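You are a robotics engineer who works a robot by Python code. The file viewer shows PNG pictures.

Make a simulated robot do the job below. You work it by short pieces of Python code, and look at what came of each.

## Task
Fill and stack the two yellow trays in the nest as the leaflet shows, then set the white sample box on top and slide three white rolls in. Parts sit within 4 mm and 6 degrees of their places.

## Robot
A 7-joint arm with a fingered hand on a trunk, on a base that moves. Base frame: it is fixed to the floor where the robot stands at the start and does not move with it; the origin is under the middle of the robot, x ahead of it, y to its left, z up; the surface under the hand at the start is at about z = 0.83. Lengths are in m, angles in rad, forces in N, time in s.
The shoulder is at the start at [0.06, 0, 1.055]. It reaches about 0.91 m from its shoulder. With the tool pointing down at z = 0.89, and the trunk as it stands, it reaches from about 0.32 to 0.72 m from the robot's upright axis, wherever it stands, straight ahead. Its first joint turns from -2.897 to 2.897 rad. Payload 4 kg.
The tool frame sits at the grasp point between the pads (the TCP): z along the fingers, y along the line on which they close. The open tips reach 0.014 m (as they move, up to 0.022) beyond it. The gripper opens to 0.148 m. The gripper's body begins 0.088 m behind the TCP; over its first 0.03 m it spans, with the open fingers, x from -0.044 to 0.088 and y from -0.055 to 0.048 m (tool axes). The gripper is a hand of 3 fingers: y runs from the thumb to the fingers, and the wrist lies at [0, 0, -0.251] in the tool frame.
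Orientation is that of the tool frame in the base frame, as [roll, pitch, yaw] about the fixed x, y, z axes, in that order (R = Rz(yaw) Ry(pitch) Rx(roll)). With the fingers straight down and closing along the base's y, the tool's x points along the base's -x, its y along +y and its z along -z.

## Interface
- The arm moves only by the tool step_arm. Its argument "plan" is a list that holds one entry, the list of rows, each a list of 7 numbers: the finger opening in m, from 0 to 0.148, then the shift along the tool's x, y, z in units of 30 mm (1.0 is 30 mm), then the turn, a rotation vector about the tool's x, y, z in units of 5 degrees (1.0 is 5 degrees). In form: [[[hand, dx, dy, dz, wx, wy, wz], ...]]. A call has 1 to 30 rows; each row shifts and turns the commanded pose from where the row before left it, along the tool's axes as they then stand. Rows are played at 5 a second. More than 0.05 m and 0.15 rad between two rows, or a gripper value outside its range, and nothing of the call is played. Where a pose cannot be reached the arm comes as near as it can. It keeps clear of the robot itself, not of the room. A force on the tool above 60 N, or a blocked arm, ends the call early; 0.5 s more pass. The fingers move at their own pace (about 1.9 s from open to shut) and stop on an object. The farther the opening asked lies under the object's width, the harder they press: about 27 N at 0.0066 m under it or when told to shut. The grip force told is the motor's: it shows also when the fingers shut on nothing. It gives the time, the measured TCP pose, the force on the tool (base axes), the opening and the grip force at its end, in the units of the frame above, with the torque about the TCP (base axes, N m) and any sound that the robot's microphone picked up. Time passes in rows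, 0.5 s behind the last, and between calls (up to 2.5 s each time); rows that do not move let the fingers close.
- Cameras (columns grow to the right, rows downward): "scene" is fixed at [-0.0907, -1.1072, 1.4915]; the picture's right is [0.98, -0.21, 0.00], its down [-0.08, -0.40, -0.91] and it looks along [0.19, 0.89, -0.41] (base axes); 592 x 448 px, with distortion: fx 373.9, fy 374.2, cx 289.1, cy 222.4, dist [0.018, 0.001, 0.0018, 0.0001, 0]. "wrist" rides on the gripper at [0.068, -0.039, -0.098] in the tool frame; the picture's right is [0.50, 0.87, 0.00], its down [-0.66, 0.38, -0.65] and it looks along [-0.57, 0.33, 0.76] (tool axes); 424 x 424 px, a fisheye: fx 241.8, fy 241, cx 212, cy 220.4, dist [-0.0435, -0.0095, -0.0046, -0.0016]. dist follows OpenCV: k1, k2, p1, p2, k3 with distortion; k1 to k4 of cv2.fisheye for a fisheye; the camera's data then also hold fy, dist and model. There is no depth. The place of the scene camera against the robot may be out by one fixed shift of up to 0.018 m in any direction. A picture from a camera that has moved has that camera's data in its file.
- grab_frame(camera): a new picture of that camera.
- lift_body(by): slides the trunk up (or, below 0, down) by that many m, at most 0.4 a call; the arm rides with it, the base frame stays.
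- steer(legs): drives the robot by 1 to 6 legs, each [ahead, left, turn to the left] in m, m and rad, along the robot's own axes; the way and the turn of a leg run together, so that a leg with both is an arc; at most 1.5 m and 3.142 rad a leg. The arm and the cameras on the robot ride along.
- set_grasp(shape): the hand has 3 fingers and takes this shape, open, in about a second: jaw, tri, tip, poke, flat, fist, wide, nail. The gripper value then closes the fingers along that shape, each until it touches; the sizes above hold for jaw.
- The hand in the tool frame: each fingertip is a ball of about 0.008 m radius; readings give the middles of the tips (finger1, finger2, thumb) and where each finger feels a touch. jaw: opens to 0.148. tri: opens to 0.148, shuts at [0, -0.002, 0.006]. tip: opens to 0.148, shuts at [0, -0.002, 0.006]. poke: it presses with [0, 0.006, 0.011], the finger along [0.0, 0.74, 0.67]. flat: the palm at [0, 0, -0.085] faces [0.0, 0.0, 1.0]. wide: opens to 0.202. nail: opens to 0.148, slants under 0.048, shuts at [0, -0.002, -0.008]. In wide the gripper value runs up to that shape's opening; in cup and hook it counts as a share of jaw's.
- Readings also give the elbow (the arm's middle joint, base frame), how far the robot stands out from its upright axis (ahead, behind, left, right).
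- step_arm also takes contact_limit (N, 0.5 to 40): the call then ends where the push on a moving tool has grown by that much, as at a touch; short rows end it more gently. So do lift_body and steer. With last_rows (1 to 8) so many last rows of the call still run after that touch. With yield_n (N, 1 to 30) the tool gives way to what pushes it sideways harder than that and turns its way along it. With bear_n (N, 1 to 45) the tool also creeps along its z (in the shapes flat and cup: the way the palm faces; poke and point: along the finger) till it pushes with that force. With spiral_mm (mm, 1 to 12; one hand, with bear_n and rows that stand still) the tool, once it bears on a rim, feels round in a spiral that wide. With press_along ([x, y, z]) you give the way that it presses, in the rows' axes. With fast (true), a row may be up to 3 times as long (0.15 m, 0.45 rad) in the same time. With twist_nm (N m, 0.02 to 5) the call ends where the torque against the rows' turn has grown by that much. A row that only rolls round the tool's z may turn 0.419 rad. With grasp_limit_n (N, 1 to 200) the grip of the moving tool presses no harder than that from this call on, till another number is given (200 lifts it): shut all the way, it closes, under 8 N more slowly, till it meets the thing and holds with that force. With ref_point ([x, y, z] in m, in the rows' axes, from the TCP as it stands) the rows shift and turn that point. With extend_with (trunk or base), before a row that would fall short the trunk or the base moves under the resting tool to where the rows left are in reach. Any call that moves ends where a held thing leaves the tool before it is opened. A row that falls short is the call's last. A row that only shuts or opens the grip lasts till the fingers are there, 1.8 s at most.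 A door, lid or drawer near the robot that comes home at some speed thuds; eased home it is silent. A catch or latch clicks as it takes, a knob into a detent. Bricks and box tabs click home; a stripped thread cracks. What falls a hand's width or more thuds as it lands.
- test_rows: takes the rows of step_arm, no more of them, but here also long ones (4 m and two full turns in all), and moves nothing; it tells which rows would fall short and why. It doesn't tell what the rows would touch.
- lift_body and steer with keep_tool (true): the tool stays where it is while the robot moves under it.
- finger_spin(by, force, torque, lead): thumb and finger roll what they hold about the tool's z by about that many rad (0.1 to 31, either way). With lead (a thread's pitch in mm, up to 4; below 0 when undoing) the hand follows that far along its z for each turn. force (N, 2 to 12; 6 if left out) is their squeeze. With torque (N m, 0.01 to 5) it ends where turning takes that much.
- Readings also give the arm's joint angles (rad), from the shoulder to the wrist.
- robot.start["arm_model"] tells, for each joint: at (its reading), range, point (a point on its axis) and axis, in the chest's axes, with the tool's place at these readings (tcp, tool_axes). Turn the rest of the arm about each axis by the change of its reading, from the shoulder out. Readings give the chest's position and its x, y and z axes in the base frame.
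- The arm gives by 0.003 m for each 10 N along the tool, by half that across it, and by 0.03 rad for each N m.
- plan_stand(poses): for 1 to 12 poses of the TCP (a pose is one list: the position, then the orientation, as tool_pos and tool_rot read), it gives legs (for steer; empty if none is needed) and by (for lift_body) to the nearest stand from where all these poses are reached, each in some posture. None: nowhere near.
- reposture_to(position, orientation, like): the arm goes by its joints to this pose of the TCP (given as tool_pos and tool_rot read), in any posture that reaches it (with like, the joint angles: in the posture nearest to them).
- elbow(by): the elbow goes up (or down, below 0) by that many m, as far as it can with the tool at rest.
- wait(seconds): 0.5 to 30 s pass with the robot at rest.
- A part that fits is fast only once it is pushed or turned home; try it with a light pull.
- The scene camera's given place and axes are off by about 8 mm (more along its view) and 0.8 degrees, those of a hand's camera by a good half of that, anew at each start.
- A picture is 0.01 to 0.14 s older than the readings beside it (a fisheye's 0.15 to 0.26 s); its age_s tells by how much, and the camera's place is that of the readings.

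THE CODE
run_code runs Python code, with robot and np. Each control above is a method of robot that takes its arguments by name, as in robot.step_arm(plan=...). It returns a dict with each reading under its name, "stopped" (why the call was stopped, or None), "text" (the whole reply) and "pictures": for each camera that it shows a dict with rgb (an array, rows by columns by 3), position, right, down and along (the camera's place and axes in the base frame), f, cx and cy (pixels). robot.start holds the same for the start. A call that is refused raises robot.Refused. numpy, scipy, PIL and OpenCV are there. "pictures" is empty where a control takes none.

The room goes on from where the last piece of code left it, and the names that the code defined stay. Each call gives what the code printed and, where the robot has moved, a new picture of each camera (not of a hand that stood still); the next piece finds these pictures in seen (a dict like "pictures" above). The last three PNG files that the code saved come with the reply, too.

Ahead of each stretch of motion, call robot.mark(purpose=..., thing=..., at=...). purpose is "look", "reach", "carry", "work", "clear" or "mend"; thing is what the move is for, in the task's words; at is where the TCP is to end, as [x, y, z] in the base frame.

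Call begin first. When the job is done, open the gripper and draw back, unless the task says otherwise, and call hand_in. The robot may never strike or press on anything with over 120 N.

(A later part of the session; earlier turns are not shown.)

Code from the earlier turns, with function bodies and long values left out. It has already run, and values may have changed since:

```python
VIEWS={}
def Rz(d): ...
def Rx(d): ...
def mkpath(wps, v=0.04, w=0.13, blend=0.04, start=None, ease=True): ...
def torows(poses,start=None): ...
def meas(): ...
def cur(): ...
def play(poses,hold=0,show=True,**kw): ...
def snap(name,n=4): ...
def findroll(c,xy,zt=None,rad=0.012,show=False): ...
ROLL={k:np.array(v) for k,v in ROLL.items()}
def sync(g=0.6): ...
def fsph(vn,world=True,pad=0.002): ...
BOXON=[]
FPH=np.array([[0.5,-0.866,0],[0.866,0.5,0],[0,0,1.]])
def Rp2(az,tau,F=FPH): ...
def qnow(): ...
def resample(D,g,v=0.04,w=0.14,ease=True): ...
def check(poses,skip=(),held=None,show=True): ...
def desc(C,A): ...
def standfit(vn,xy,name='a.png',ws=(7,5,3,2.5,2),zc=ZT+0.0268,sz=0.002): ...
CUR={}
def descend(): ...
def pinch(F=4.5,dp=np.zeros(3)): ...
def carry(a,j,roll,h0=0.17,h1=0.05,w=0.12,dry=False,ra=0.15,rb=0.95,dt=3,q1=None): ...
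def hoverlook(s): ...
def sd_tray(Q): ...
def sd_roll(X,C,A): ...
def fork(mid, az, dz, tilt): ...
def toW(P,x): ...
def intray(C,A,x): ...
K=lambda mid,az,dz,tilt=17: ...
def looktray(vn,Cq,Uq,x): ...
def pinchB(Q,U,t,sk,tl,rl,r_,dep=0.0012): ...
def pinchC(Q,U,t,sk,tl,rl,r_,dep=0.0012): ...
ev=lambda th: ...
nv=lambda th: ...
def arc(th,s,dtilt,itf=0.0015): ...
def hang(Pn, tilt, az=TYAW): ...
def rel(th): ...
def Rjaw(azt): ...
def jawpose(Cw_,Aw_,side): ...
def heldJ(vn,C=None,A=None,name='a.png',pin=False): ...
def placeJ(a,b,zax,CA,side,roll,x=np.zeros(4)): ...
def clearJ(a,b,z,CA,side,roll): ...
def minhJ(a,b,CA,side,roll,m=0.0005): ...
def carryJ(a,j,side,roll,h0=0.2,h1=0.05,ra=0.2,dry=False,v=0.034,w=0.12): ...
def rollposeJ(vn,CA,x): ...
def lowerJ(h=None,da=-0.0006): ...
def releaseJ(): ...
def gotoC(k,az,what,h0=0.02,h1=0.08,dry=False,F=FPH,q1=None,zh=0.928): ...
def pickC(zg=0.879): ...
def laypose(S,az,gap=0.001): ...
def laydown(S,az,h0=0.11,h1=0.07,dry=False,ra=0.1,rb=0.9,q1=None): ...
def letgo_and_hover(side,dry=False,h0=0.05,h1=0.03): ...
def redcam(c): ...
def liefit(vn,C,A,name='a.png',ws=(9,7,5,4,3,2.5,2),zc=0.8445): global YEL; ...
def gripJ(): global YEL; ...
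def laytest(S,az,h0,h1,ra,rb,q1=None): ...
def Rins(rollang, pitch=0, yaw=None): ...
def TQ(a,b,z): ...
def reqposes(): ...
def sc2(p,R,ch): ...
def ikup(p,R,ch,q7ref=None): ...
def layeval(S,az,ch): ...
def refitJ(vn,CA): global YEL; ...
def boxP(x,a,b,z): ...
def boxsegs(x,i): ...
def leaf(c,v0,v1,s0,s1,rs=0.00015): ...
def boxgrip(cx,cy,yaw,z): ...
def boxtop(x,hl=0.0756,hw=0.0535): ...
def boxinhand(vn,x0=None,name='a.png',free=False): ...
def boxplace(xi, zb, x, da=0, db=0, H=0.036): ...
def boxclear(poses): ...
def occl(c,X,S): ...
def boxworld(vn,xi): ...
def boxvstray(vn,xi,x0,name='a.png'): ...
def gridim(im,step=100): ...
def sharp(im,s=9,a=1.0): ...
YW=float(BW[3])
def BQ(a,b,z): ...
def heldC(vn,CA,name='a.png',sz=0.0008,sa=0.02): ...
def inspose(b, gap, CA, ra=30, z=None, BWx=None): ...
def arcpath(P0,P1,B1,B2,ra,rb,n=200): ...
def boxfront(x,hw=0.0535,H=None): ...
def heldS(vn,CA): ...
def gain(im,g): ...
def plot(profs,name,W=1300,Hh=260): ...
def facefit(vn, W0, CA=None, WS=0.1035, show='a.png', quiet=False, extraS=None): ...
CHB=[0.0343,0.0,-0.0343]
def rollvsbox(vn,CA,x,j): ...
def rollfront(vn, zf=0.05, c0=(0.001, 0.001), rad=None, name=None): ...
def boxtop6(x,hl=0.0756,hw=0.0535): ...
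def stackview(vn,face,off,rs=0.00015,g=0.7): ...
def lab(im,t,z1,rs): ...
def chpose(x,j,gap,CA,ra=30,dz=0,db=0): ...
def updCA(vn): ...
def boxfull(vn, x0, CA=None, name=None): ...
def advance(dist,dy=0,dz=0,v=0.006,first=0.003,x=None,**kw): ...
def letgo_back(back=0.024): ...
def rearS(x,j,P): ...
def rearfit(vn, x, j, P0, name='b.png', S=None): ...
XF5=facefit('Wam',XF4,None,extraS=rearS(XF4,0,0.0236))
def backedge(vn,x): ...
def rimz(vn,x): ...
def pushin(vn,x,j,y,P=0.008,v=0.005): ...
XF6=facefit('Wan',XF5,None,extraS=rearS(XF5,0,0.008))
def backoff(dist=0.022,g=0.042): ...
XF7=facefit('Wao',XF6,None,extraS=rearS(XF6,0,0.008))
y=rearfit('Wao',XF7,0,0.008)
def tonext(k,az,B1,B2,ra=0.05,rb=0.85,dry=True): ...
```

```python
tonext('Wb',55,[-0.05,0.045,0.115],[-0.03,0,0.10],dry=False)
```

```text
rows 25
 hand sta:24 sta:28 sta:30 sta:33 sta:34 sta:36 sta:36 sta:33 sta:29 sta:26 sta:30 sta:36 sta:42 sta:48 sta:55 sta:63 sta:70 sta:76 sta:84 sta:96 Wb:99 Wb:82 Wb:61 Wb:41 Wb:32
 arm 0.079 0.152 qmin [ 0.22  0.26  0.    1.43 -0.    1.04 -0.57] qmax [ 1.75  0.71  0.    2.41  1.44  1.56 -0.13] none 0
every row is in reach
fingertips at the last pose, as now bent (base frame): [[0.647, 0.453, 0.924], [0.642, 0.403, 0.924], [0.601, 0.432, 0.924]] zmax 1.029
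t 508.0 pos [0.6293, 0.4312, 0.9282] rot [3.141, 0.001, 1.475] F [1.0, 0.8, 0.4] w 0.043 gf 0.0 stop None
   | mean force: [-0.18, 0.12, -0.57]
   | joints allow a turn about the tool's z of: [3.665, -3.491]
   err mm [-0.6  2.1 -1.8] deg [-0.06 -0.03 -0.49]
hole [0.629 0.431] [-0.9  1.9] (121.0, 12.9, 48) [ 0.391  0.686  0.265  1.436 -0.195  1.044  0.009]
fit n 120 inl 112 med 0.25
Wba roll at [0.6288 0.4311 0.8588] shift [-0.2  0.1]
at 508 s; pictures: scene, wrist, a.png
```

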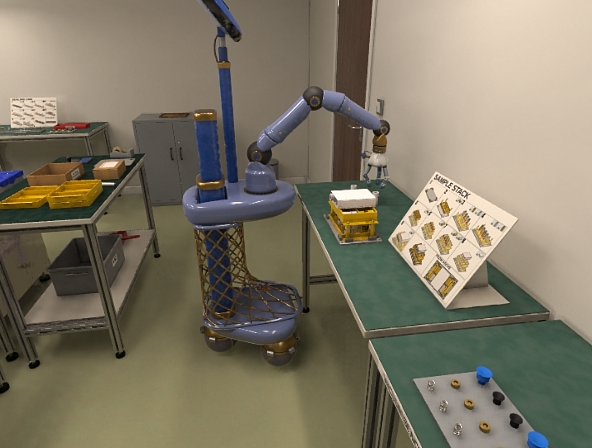

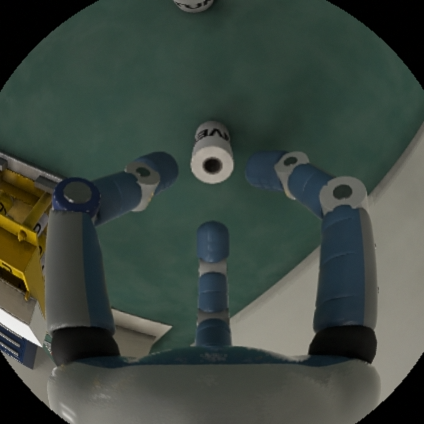

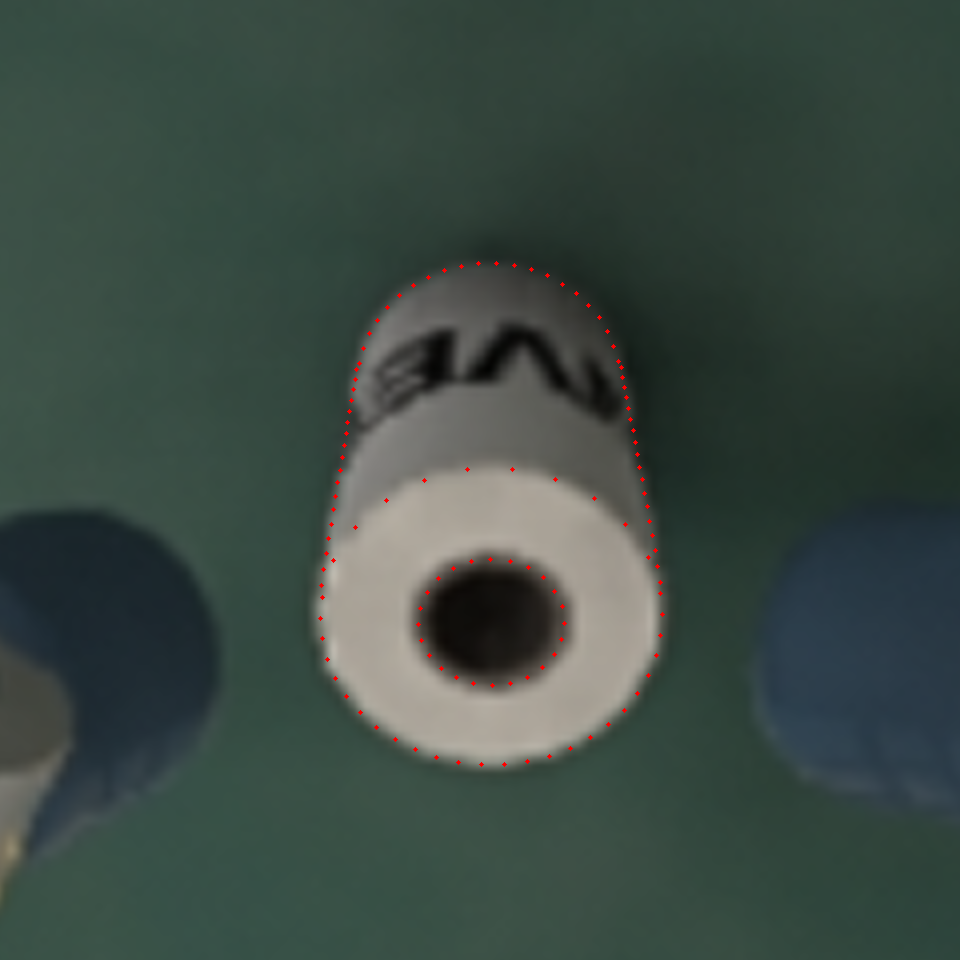

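```python
ok=pickC(zg=0.8812); snap('Wbg',6); CUR['CA']=heldC('Wbg',CUR['CA'],sa=0.01)
XFm=np.r_[0.4285,0.1988,0.9785,-3.25,0.0]
def carryC(j,B1,B2,ra=0.15,rb=0.85,gap=0.012,dry=True):
    P1=chpose(XFm,j,gap,CUR['CA'],dz=0.0004)
    poses=resample(arcpath(cur(),P1,np.array(B1),np.array(B2),ra,rb),0.0,v=0.034,w=0.12)
    rows=check([(p,R,0.03) for p,R,g in poses],held=CUR['CA']); t=robot.test_rows(plan=[torows(poses[:30])])['text']; print(t[:60],'zmax',round(max(p[2] for p,_,_ in poses),3))
    if dry: return
    assert 'every row is in reach' in t and min(r_[1] for r_ in rows)>0.015 and min(r_[3] for r_ in rows)>0.006
    robot.mark(purpose='carry',thing='white roll into the %s channel of the sample box'%['left','middle','right'][j],at=[float(v) for v in chpose(XFm,j,-0.033,CUR['CA'])[0]])
    r=play(poses,hold=3); print(r['fingertips'],qnow()); CUR['j']=j
if ok: carryC(1,[0,0,0.22],[-0.07,0.01,0.11]); carryC(1,[-0.02,0,0.2],[-0.09,0.01,0.12])
```

```text
t 510.8 pos [0.627, 0.4303, 0.8839] rot [3.141, 0.002, 1.485] F [0.4, -0.3, 0.1] w 0.0259 gf 9.6 stop None
   | mean force: [-0.02, 0.12, -0.06]
   | touch: [[0.0128, 0.008, 0.005], [-0.0119, 0.0073, 0.0054], [-0.0003, -0.0133, 0.005]]
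   | joints allow a turn about the tool's z of: [3.665, -3.491]
   err mm [-0.4 -0.9  2.1] deg [-0.12 -0.02  0.08]
held True [-0.0005  0.0011  0.    ]
roll centre in hand [-0.5  1.1 25. ]
fit n 100 inl 87 med 0.26
fit n 101 inl 90 med 0.26
Wbg in hand [ 0.5 -0.3 25.3] axis deg [0.3 0.4] front end [ 0.6 -0.1 53.3]
rows 29
 hand tab:54 tab:86 W9:114 sta:129 sta:118 sta:106 sta:96 sta:85 sta:78 sta:71 sta:65 sta:60 sta:54 sta:48 sta:43 sta:37 sta:32 sta:28 sta:29 sta:31 sta:31 sta:30 sta:30 sta:31 sta:34 sta:39 sta:45 sta:42 sta:38
 roll tab:16 tab:48 tab:77 tab:98 tab:112 sta:108 sta:103 sta:100 sta:95 sta:90 sta:87 sta:85 sta:83 sta:81 sta:80 sta:78 sta:74 sta:68 sta:62 sta:56 sta:50 sta:44 sta:38 sta:33 sta:28 sta:22 sta:12 sta:5 sta:3
 arm 0.101 0.156 qmin [ 0.22  0.29  0.    1.48 -0.    0.96 -0.5 ] qmax [ 1.81  0.81  0.    2.33  1.41  1.6  -0.13] none 0
every row is in reach
fingertips at the last pose, as now be zmax 1.046
rows 29
 hand tab:53 tab:84 W9:109 sta:121 sta:107 sta:95 sta:86 sta:78 sta:72 sta:66 sta:60 sta:54 sta:49 sta:43 sta:38 sta:33 sta:30 sta:32 sta:34 sta:36 sta:35 sta:36 sta:38 sta:41 sta:45 sta:48 sta:51 sta:43 sta:38
 roll tab:15 tab:46 tab:73 tab:93 sta:104 sta:98 sta:94 sta:92 sta:88 sta:85 sta:83 sta:81 sta:79 sta:77 sta:76 sta:75 sta:71 sta:66 sta:60 sta:55 sta:49 sta:43 sta:38 sta:34 sta:31 sta:27 sta:16 sta:6 sta:3
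 arm 0.101 0.158 qmin [ 0.22  0.27  0.    1.49 -0.    0.95 -0.52] qmax [ 1.83  0.81  0.    2.32  1.41  1.6  -0.13] none 0
every row is in reach
fingertips at the last pose, as now be zmax 1.043
at 511 s; pictures: scene, wrist, a.png
```

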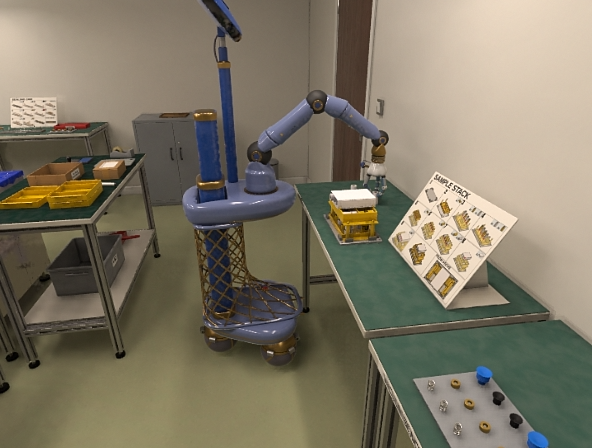

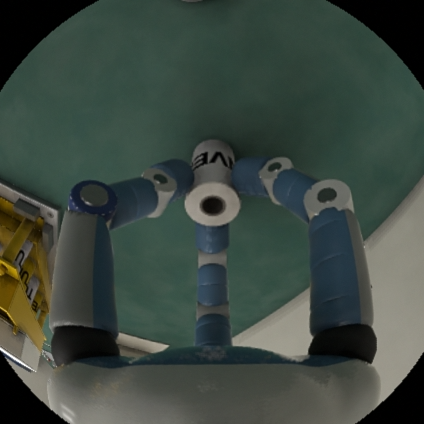

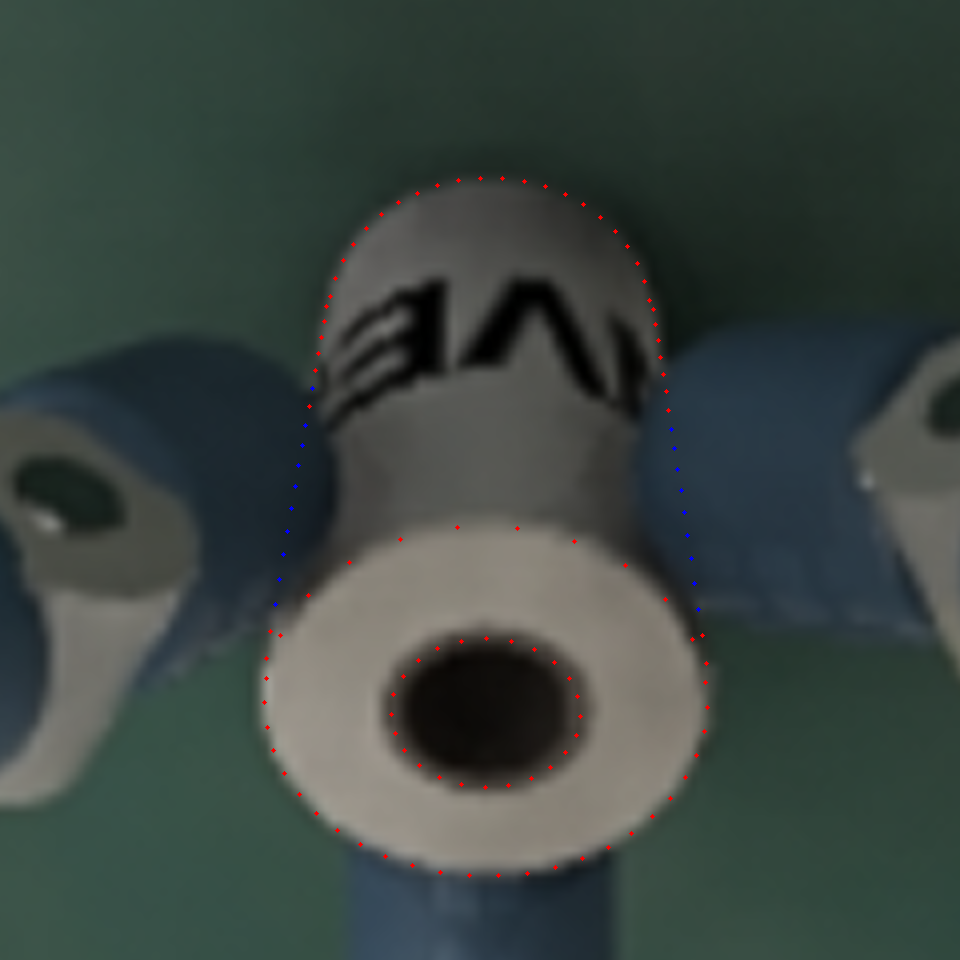

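```python
BOXON[-1]=((-0.0755,0.0345,0.9565),(0.004,0.0145,0.0145))
def updCA(vn):
    C,A=CUR['CA']; zf=C[2]-A[2]*0.028; fr0=C-A*0.028; e=rollfront(vn,zf=zf,c0=fr0[:2],rad=0.0143); g=C+A*(C[2]-0.0055)/(-A[2]); fr_=np.r_[e[:2],zf]
    A=(g-fr_)/np.linalg.norm(g-fr_); CUR['CA']=(fr_+A*0.028,A)
carryC(1,[-0.02,0,0.19],[-0.09,0.01,0.12],gap=0.015,dry=False)
c=snap('Wbi',8); CAx=heldC('Wbi',CUR['CA'],name='b.png',sz=0.001,sa=0.03); updCA('Wbi')
XF=facefit('Wbi',XFm,CUR['CA'],extraS=rearS(XFm,0,0.008)); o,d=rollvsbox('Wbi',CUR['CA'],XF,1); print('rim',round(rimz('Wbi',XF)*1000,1),np.round(backedge('Wbi',XF)*1000,1))
```

```text
rows 29
 hand tab:53 tab:84 W9:108 sta:118 sta:104 sta:92 sta:82 sta:75 sta:68 sta:62 sta:56 sta:50 sta:45 sta:40 sta:35 sta:30 sta:28 sta:30 sta:33 sta:35 sta:35 sta:36 sta:41 sta:45 sta:50 sta:55 sta:58 sta:51 sta:45
 roll tab:15 tab:46 tab:72 tab:90 sta:102 sta:96 sta:91 sta:89 sta:86 sta:83 sta:80 sta:78 sta:76 sta:74 sta:73 sta:72 sta:68 sta:63 sta:58 sta:53 sta:47 sta:42 sta:36 sta:33 sta:30 sta:29 sta:23 sta:13 sta:8
 arm 0.101 0.158 qmin [ 0.22  0.28  0.    1.49 -0.    0.95 -0.53] qmax [ 1.84  0.81  0.    2.32  1.4   1.61 -0.13] none 0
every row is in reach
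fingertips at the last pose, as now be zmax 1.04
t 517.2 pos [0.286, 0.2045, 0.9604] rot [-1.573, -0.525, -1.616] F [-0.7, 0.5, 0.2] w 0.0265 gf 10.0 stop None
   | touch: [[0.0118, 0.008, 0.0047], [-0.0125, 0.0076, 0.0044], [0.0, -0.0137, 0.005]]
   | joints allow a turn about the tool's z of: [3.316, -2.618]
t 517.7 pos [0.286, 0.2045, 0.9606] rot [-1.573, -0.525, -1.616] F [0.7, 0.7, -0.3] w 0.0265 gf 9.8 stop None
   | mean force: [0.07, -0.05, -0.25]
   | touch: [[0.0119, 0.0085, 0.0051], [-0.0122, 0.0079, 0.0049], [0.0, -0.015, 0.0052]]
   | joints allow a turn about the tool's z of: [3.316, -2.618]
   err mm [ 0.5 -2.5  0. ] deg [-0.07  0.15  0.12]
[[0.0169, 0.0101, 0.0048], [-0.0174, 0.01, 0.0047], [-0.0009, -0.0184, 0.0044]] [ 1.772  0.81  -0.012  2.225  1.408  1.595 -0.421]
fit n 98 inl 88 med 0.24
fit n 98 inl 89 med 0.24
Wbi in hand [ 0.2  0.1 24.9] axis deg [-0.  -0.1] front end [ 0.2  0.1 52.9]
 front end in hand [-0.43  0.51 14.2 ] n 34 rms mm 0.1
 face [ 0.4284  0.2004  0.9774 -3.1959 -0.0548] d [-0.1  1.6 -1.1] n 14 res [ 0.  -0.  -0.1 -0.2 -0.1  0.1  0.1  0.1 -0.  -0.1  0.   0.2  0.1  0. ]
 roll end: gap 14.2 left -3.22 up 0.29 | yaw 0.8 pitch(up) -1.6
rim -38.0 [-0.5 -0.4 -0.5]
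at 518 s; pictures: scene, wrist, b.png, a.png
```

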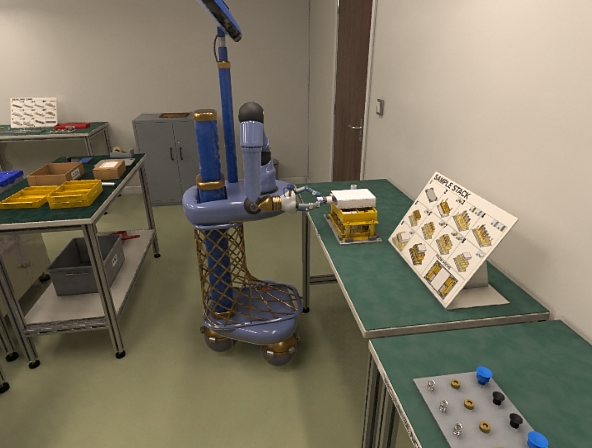

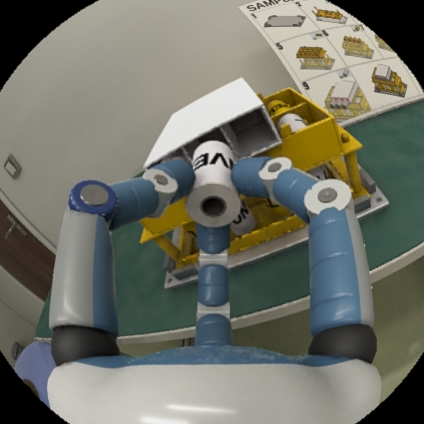

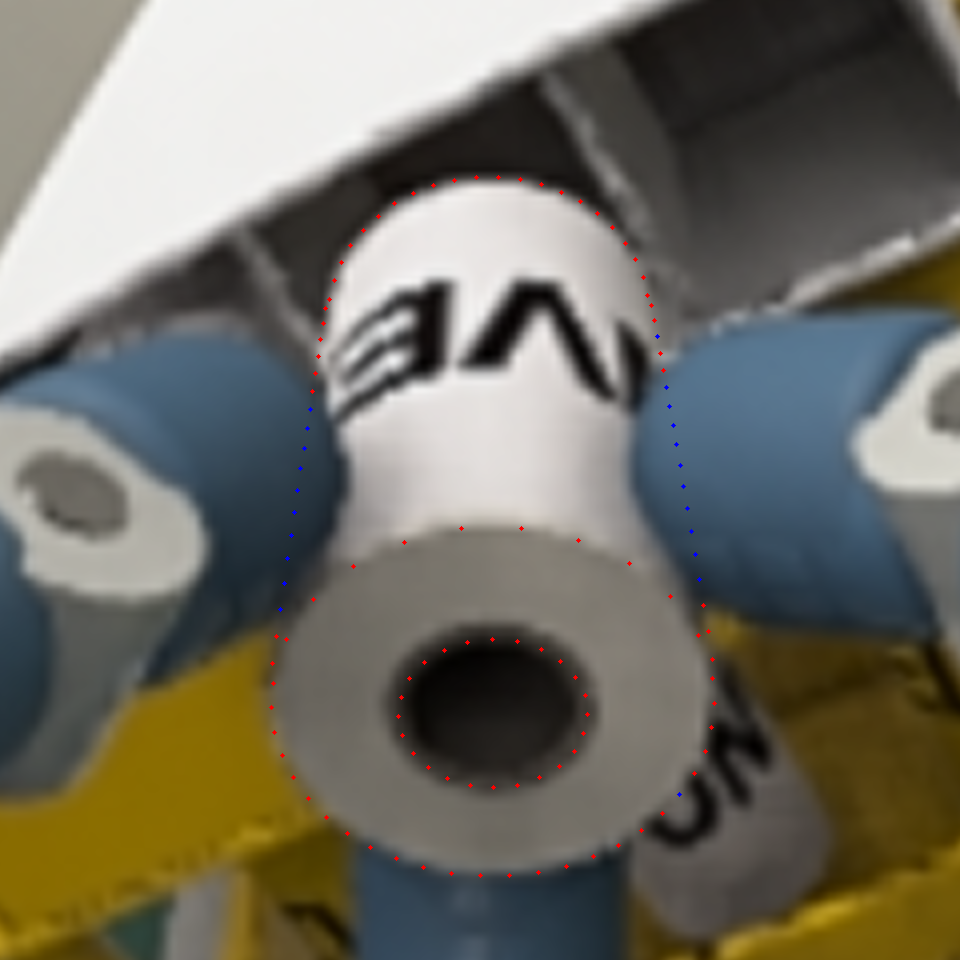

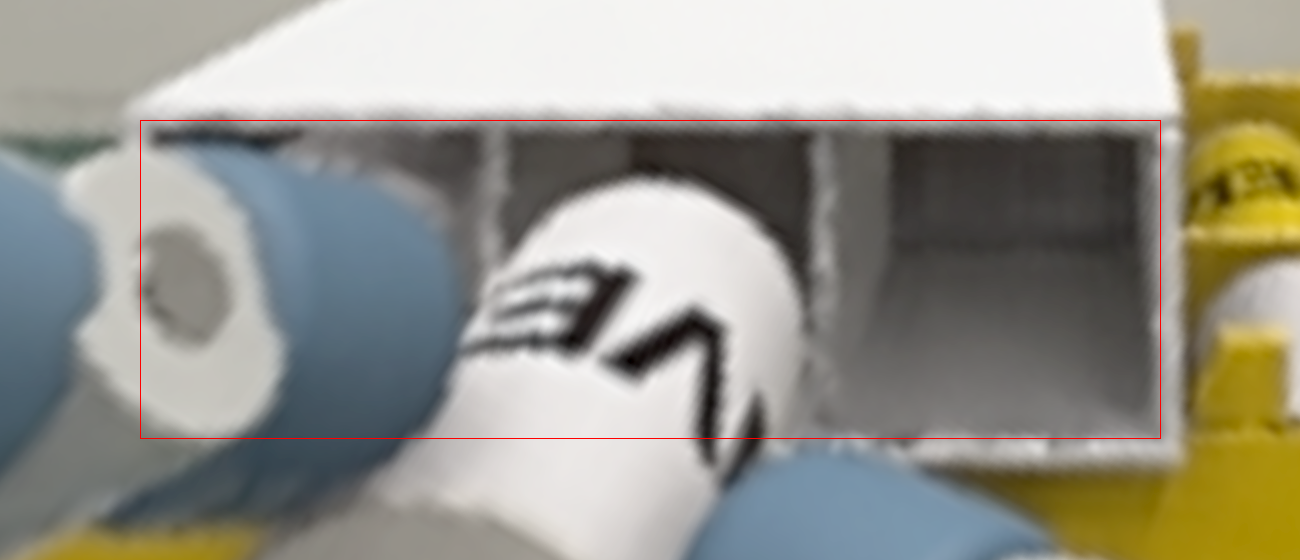

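```python
def setCA(CAx):
    C,A=CUR['CA']; fr_=C-A*0.028; rear=CAx[0]+CAx[1]*0.028; A=(rear-fr_)/np.linalg.norm(rear-fr_); CUR['CA']=(fr_+A*0.028,A)
def approach2(XF,j,tag,ex):
    sync(1.0); Pa=chpose(XF,j,0.010,CUR['CA'],dz=0.0003); Pb=chpose(XF,j,0.004,CUR['CA'],dz=0.0003); print(np.round((Pb[0]-cur()[0])*1000,1))
    r=play(mkpath([(Pa[0],Pa[1],None),(Pb[0],Pb[1],None)],v=0.005,w=0.02,blend=0.003),hold=2)
    c=snap(tag,8); updCA(tag); X=facefit(tag,XF,CUR['CA'],extraS=ex); o,d=rollvsbox(tag,CUR['CA'],X,j); return X,o
setCA(CAx); rollvsbox('Wbi',CUR['CA'],XF,1)
XF2,o=approach2(XF,1,'Wbj',rearS(XF,0,0.008))
```

```text
roll end: gap 14.2 left -3.22 up 0.29 | yaw 0.9 pitch(up) -0.7
[10.4  3.5 -0.6]
t 519.0 pos [0.2957, 0.2075, 0.96] rot [-1.555, -0.519, -1.638] F [0.6, -0.5, -0.3] w 0.0265 gf 10.1 stop None
   | mean force: [0.22, -0.44, -0.11]
   | touch: [[0.0129, 0.0089, 0.0051], [-0.0139, 0.0086, 0.0047], [0.0004, -0.0129, 0.0051]]
   | joints allow a turn about the tool's z of: [3.316, -2.618]
   err mm [-0.7 -0.5 -0. ] deg [ 0.24 -0.26  0.13]
 front end in hand [-0.53  0.76 14.2 ] n 34 rms mm 0.08
 face [ 0.4276  0.1998  0.9775 -3.1051 -0.0598] d [-0.9 -0.7  0.1] n 12 res [-0.  -0.1 -0.  -0.3  0.3  0.1  0.  -0.3  0.1  0.2  0.1  0.1]
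 roll end: gap 3.8 left 0.42 up 0.16 | yaw -0.0 pitch(up) -0.2
at 519 s; pictures: scene, wrist, a.png
```

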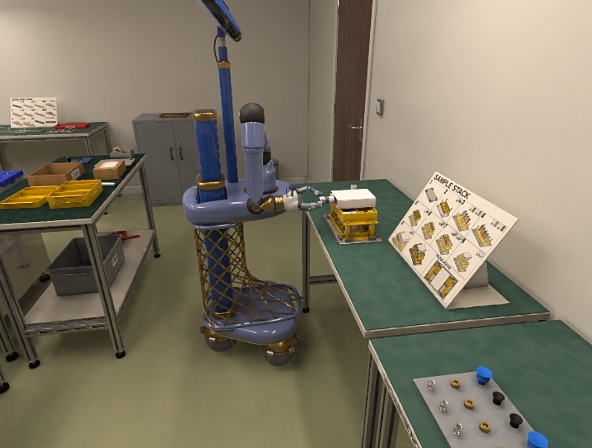

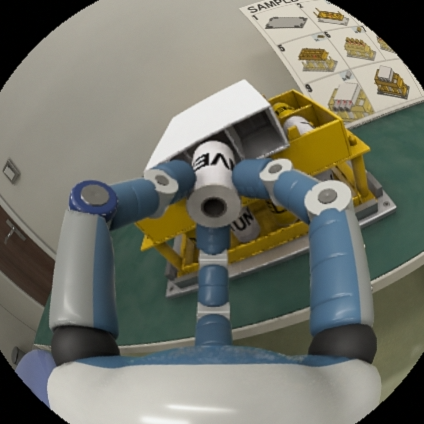

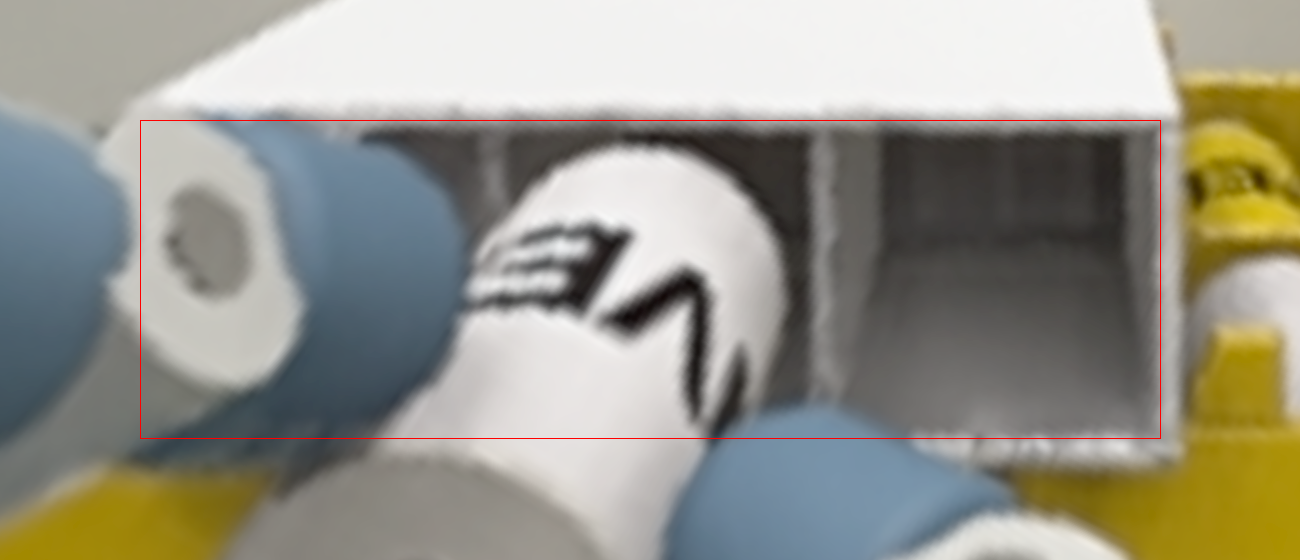

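```python
YW=-3.2
robot.mark(purpose='work',thing='slide the white roll into the middle channel',at=[float(v) for v in cur()[0]+Rz(YW)@[o[0]+0.034,0,0]])
r=advance(o[0]+0.034,dy=-o[1],dz=-o[2],v=0.006,first=0.002,hold=2,contact_limit=2.2)
c=snap('Wbl',8); XF4=facefit('Wbl',XF2,CUR['CA'],extraS=rearS(XF2,0,0.008)); rollvsbox('Wbl',CUR['CA'],XF4,1)
```

```text
t 521.3 pos [0.3358, 0.2055, 0.9612] rot [-1.555, -0.519, -1.638] F [-0.3, -0.4, -0.4] w 0.0261 gf 10.2 stop None
   | mean force: [-0.06, -0.34, -0.62]
   | touch: [[0.0116, 0.0089, 0.0051], [-0.0131, 0.0098, 0.0049], [0.0, -0.0128, 0.0046]]
   | joints allow a turn about the tool's z of: [3.316, -2.443]
   err mm [1.7 0.1 1.4] deg [ 0.24 -0.26  0.13]
 face [ 0.4287  0.1988  0.9788 -3.1441  0.1539] d [ 1.1 -1.   1.2] n 7 res [ 0.1 -0.1 -0.   0.1 -0.  -0.1 -0. ]
 roll end: gap -35.2 left 1.41 up 0.13 | yaw 0.0 pitch(up) -0.2
at 521 s; pictures: scene, wrist, a.png
```

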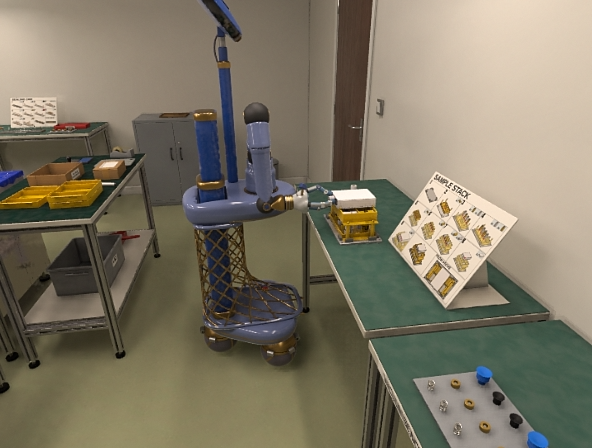

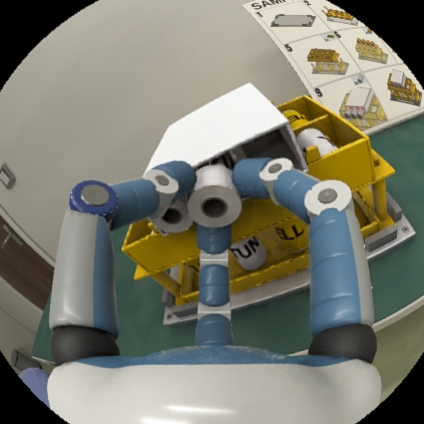

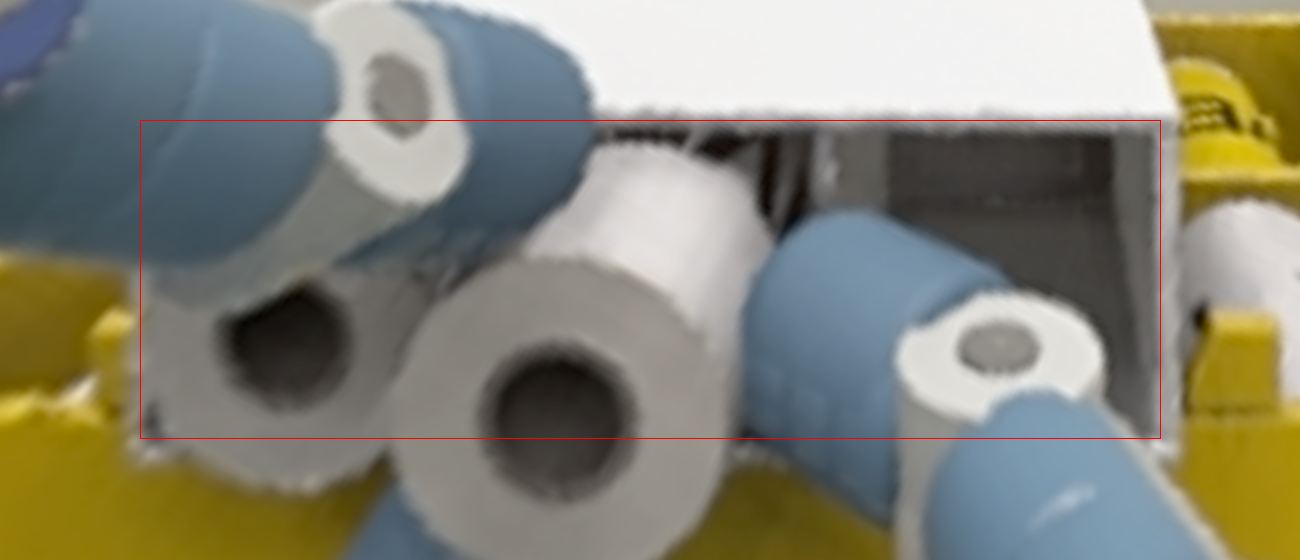

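```python
r=letgo_back(0.022); c=snap('Wbm',8); XF5=facefit('Wbm',XF4,None,extraS=np.vstack([rearS(XF4,0,0.008),rearS(XF4,1,0.021)])); y=rearfit('Wbm',XF5,1,0.021)
```

```text
t 524.0 pos [0.3118, 0.2064, 0.9598] rot [-1.555, -0.519, -1.638] F [0.2, 0.6, 0.8] w 0.0389 gf 0.1 stop None
   | mean force: [-0.08, -0.32, -0.35]
   | joints allow a turn about the tool's z of: [3.316, -2.618]
   err mm [-0.4 -0.3  0.7] deg [ 0.24 -0.26  0.13]
 face [ 0.4266  0.1991  0.9786 -3.1838  0.1796] d [-2.   0.3 -0.2] n 10 res [ 0.1 -0.  -0.   0.   0.   0.  -0.1  0.1 -0.1  0. ]
 roll 1 stands out 19.7 mm, left -0.8, height -0.8, n 70
at 524 s; pictures: scene, wrist, a.png, b.png
```

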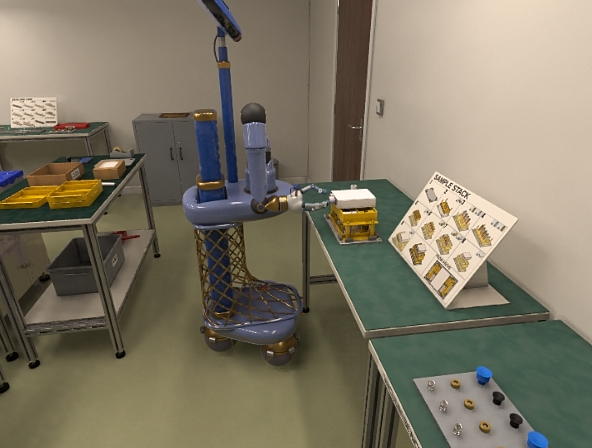

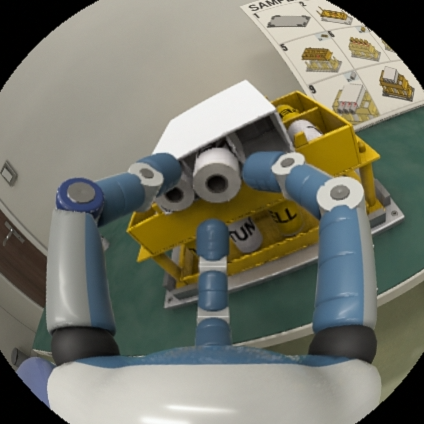

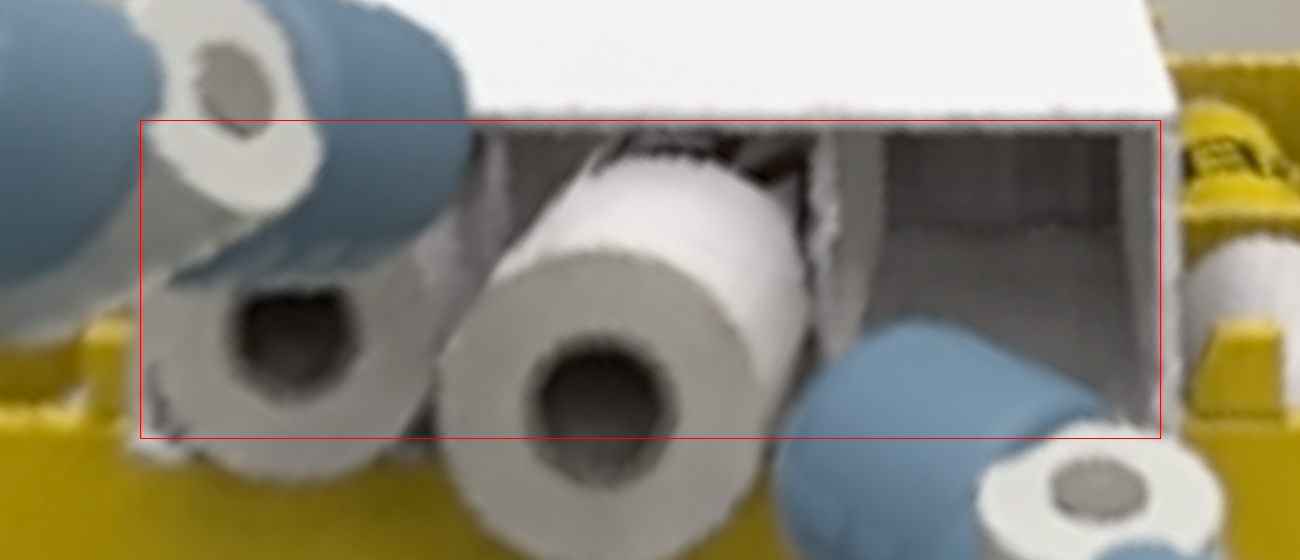

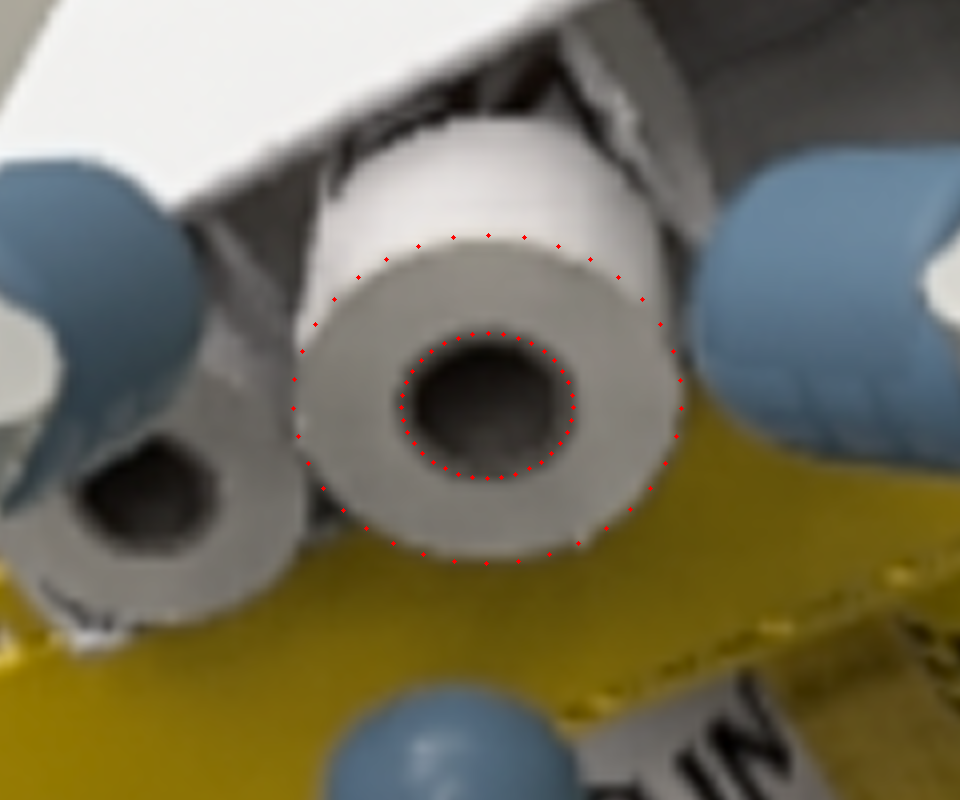

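```python
print(cur(), meas())
```

```text
(array([0.3122, 0.2067, 0.9591]), array([[-0.058 , -0.0227,  0.9981],
       [-0.8641, -0.4995, -0.0616],
       [ 0.5   , -0.866 ,  0.0094]])) (array([0.3118, 0.2064, 0.9598]), array([[-0.0583, -0.0175,  0.9981],
       [-0.8664, -0.4959, -0.0593],
       [ 0.496 , -0.8682,  0.0137]]))
at 524 s; pictures: none, as the robot has not moved
```

```python
r=pushin('Wbm',XF5,1,y)
print(r['text'][:900])
```

```text
tips stand 26.4 off the face; roll 19.7
t 527.2 pos [0.3287, 0.2044, 0.9602] rot [-1.555, -0.519, -1.638] F [-1.1, -0.2, 0.0] w 0.0044 gf 0.0 stop None
   | mean force: [-1.26, -0.07, 0.0]
   | touch: [[0.0055, 0.0081, 0.0151], -, [-0.0016, -0.012, 0.0146]]
   | joints allow a turn about the tool's z of: [3.316, -2.443]
   err mm [-1.7 -0.2  1.6] deg [ 0.24 -0.26  0.13]
[[0.0094, 0.0056, 0.0057], [-0.0074, 0.0043, 0.0055], [0.0008, -0.0111, 0.0065]]
time_s: 527.2
tool_pos: [0.3287, 0.2044, 0.9602]
tool_rot: [-1.555, -0.519, -1.638]
contact_force: [-1.1, -0.2, 0.0]
mean force: [-1.26, -0.07, 0.0]
ft_torque: [-0.01, -0.03, 0.02]
gripper_width: 0.0044
grasp_force: 0.0
shape: jaw
fingertips: [[0.0094, 0.0056, 0.0057], [-0.0074, 0.0043, 0.0055], [0.0008, -0.0111, 0.0065]]
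touch: [[0.0055, 0.0081, 0.0151], -, [-0.0016, -0.012, 0.0146]]
joint angles: [1.721, 0.82, 0.07, 2.257, 1.525, 1.536, -0.452]
elbow: [0.0687, 0.2795, 1.2771]
joints allow a turn about the tool's z of: [3.316, -2.443]
trunk travel left (down, up): [-0.508, 0.082]
robot x, y, heading: [0.049, 0.5454, 0.0]
stands out: [0.3, 0.337, 0.326, 0.398]
chest position: [0.0483, 0.5467, 1.0729]
chest axes: [[1.0, -0.0006, 0.0002], [0.0006, 1.0, 0.0001], [-0.0002, -0.0001, 1.0]]
at 527 s; pictures: scene, wrist
```

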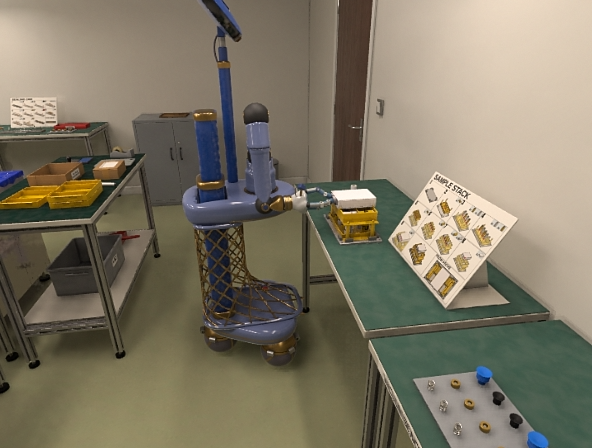

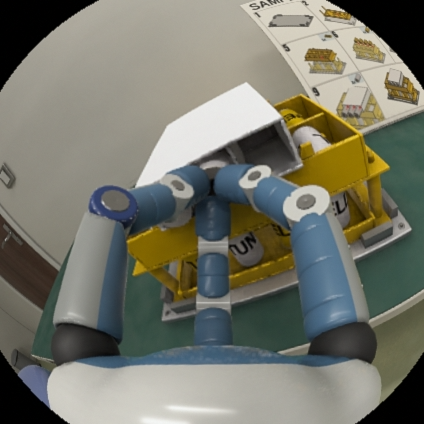

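```python
snap('Wbp',8)
X=facefit('Wbp',XF5,None,extraS=np.vstack([rearS(XF5,0,0.008),rearS(XF5,1,0.009)]))
v_=VIEWS['Wbp']; d=(Rz(X[3])@Rx(X[4]))[:,0]
print('tips off face',((X[:3]-v_['tp'])@d-0.075-0.0137)*1000, v_['tp'])
```

```text
face [ 0.428   0.1986  0.9785 -3.1808  0.1468] d [ 1.3 -0.4 -0.1] n 8 res [ 0.  -0.2  0.1 -0.1  0.1  0.  -0.1  0.1]
tips off face 10.746288268107783 [0.3287 0.2044 0.9602]
at 527 s; pictures: a.png
```

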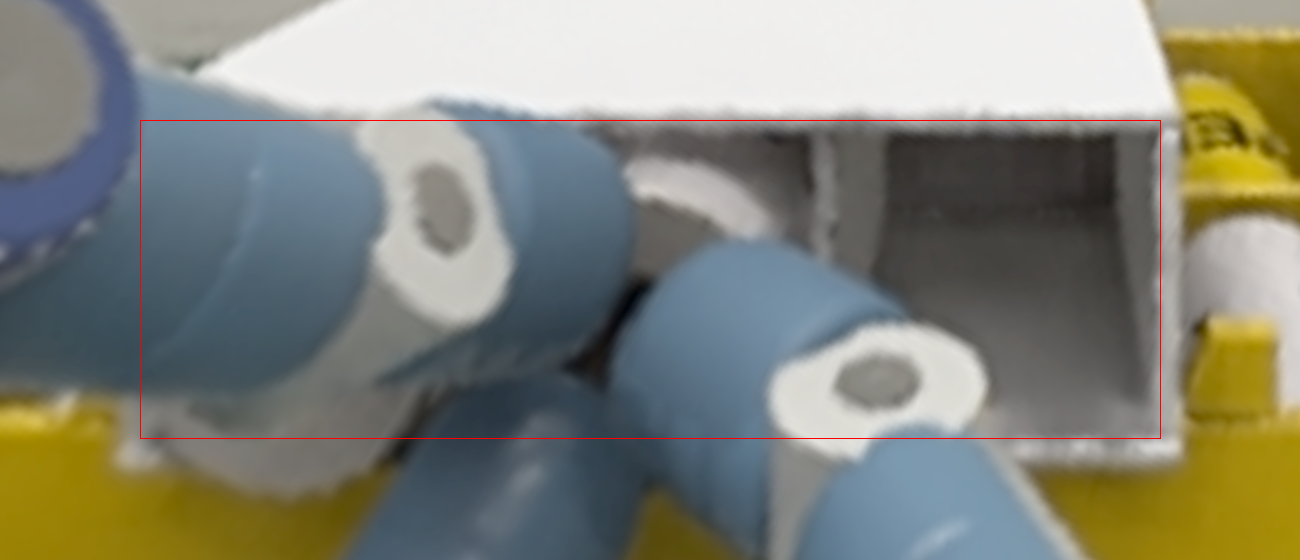

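```python
yy=rearfit('Wbp',X,1,0.009,S=fsph('Wbp',pad=-0.0005))
yy=rearfit('Wbp',X,0,0.007,name='c.png',S=fsph('Wbp',pad=-0.0005))
```

```text
roll 1 stands out 10.1 mm, left -2.2, height -0.1, n 15
 roll 0 stands out 8.1 mm, left -1.8, height -0.1, n 13
at 527 s; pictures: b.png, c.png
```

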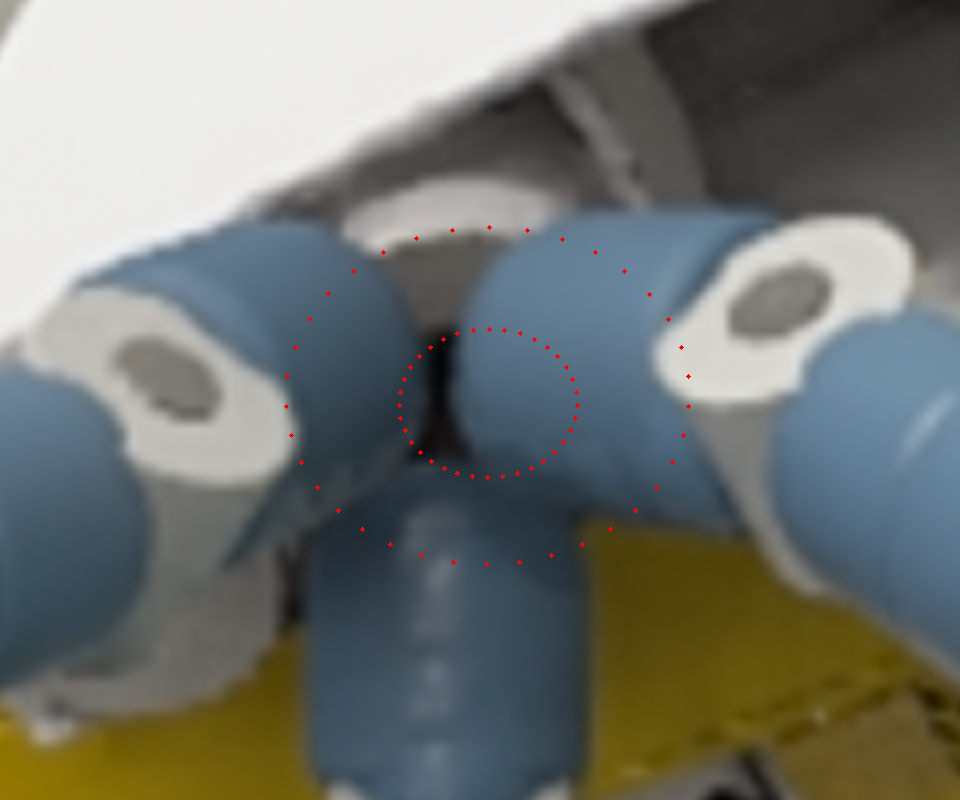

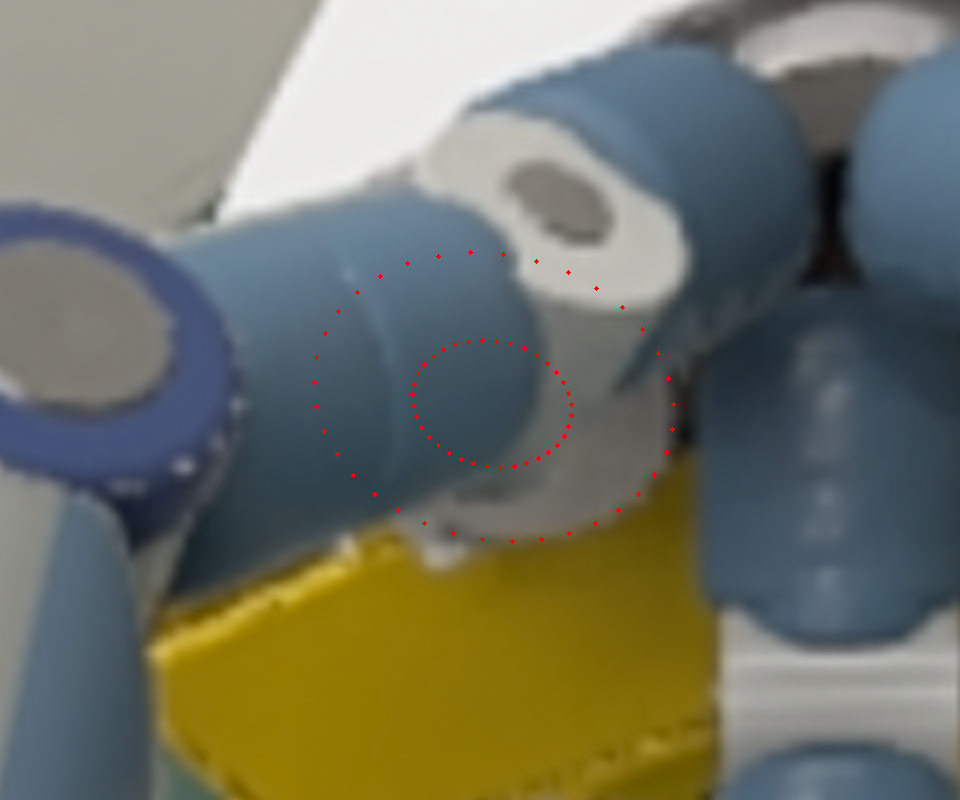

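```python
p,R=cur()
robot.mark(purpose='work',thing='push the white roll home in the sample box',at=[float(t) for t in p+Rz(YW)@[0.002,0,0]])
r=advance(0.002,v=0.001,first=0.001,hold=2,contact_limit=2.0)
snap('Wbq',8)
X=facefit('Wbq',XF5,None,extraS=np.vstack([rearS(XF5,0,0.008),rearS(XF5,1,0.009)]))
v_=VIEWS['Wbq']; d=(Rz(X[3])@Rx(X[4]))[:,0]
print('tips off face',((X[:3]-v_['tp'])@d-0.075-0.0137)*1000, v_['tp'])
yy=rearfit('Wbq',X,1,0.008,S=fsph('Wbq',pad=-0.0005))
yy=rearfit('Wbq',X,0,0.007,name=None,S=fsph('Wbq',pad=-0.0005))
```

```text
t 528.4 pos [0.3292, 0.2045, 0.9599] rot [-1.555, -0.519, -1.638] F [-0.7, 0.6, 0.3] w 0.0052 gf 0.1 stop stopped in row 3: the force on the tool changed by as much as was asked; the commanded pose now lies on the row's line, as far along as the tool got
   | touch: [-, -, [-0.0024, -0.0124, 0.0153]]
   | joints allow a turn about the tool's z of: [3.316, -2.443]
   | stopped in row 3: the force on the tool changed by as much as was asked; the commanded pose now lies on the row's line, as far along as the tool got
   err mm [-3.2  0.   1.3] deg [ 0.24 -0.26  0.13]
 face [ 0.4283  0.1987  0.9784 -3.1724  0.1359] d [ 1.7 -0.4 -0.2] n 8 res [-0.  -0.1  0.1 -0.1  0.1 -0.  -0.   0. ]
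tips off face 10.574064749702409 [0.3292 0.2045 0.9599]
 roll 1 stands out 6.8 mm, left 1.1, height -0.0, n 16
 roll 0 stands out 8.0 mm, left -1.7, height -0.1, n 12
at 528 s; pictures: scene, wrist, a.png, b.png
```

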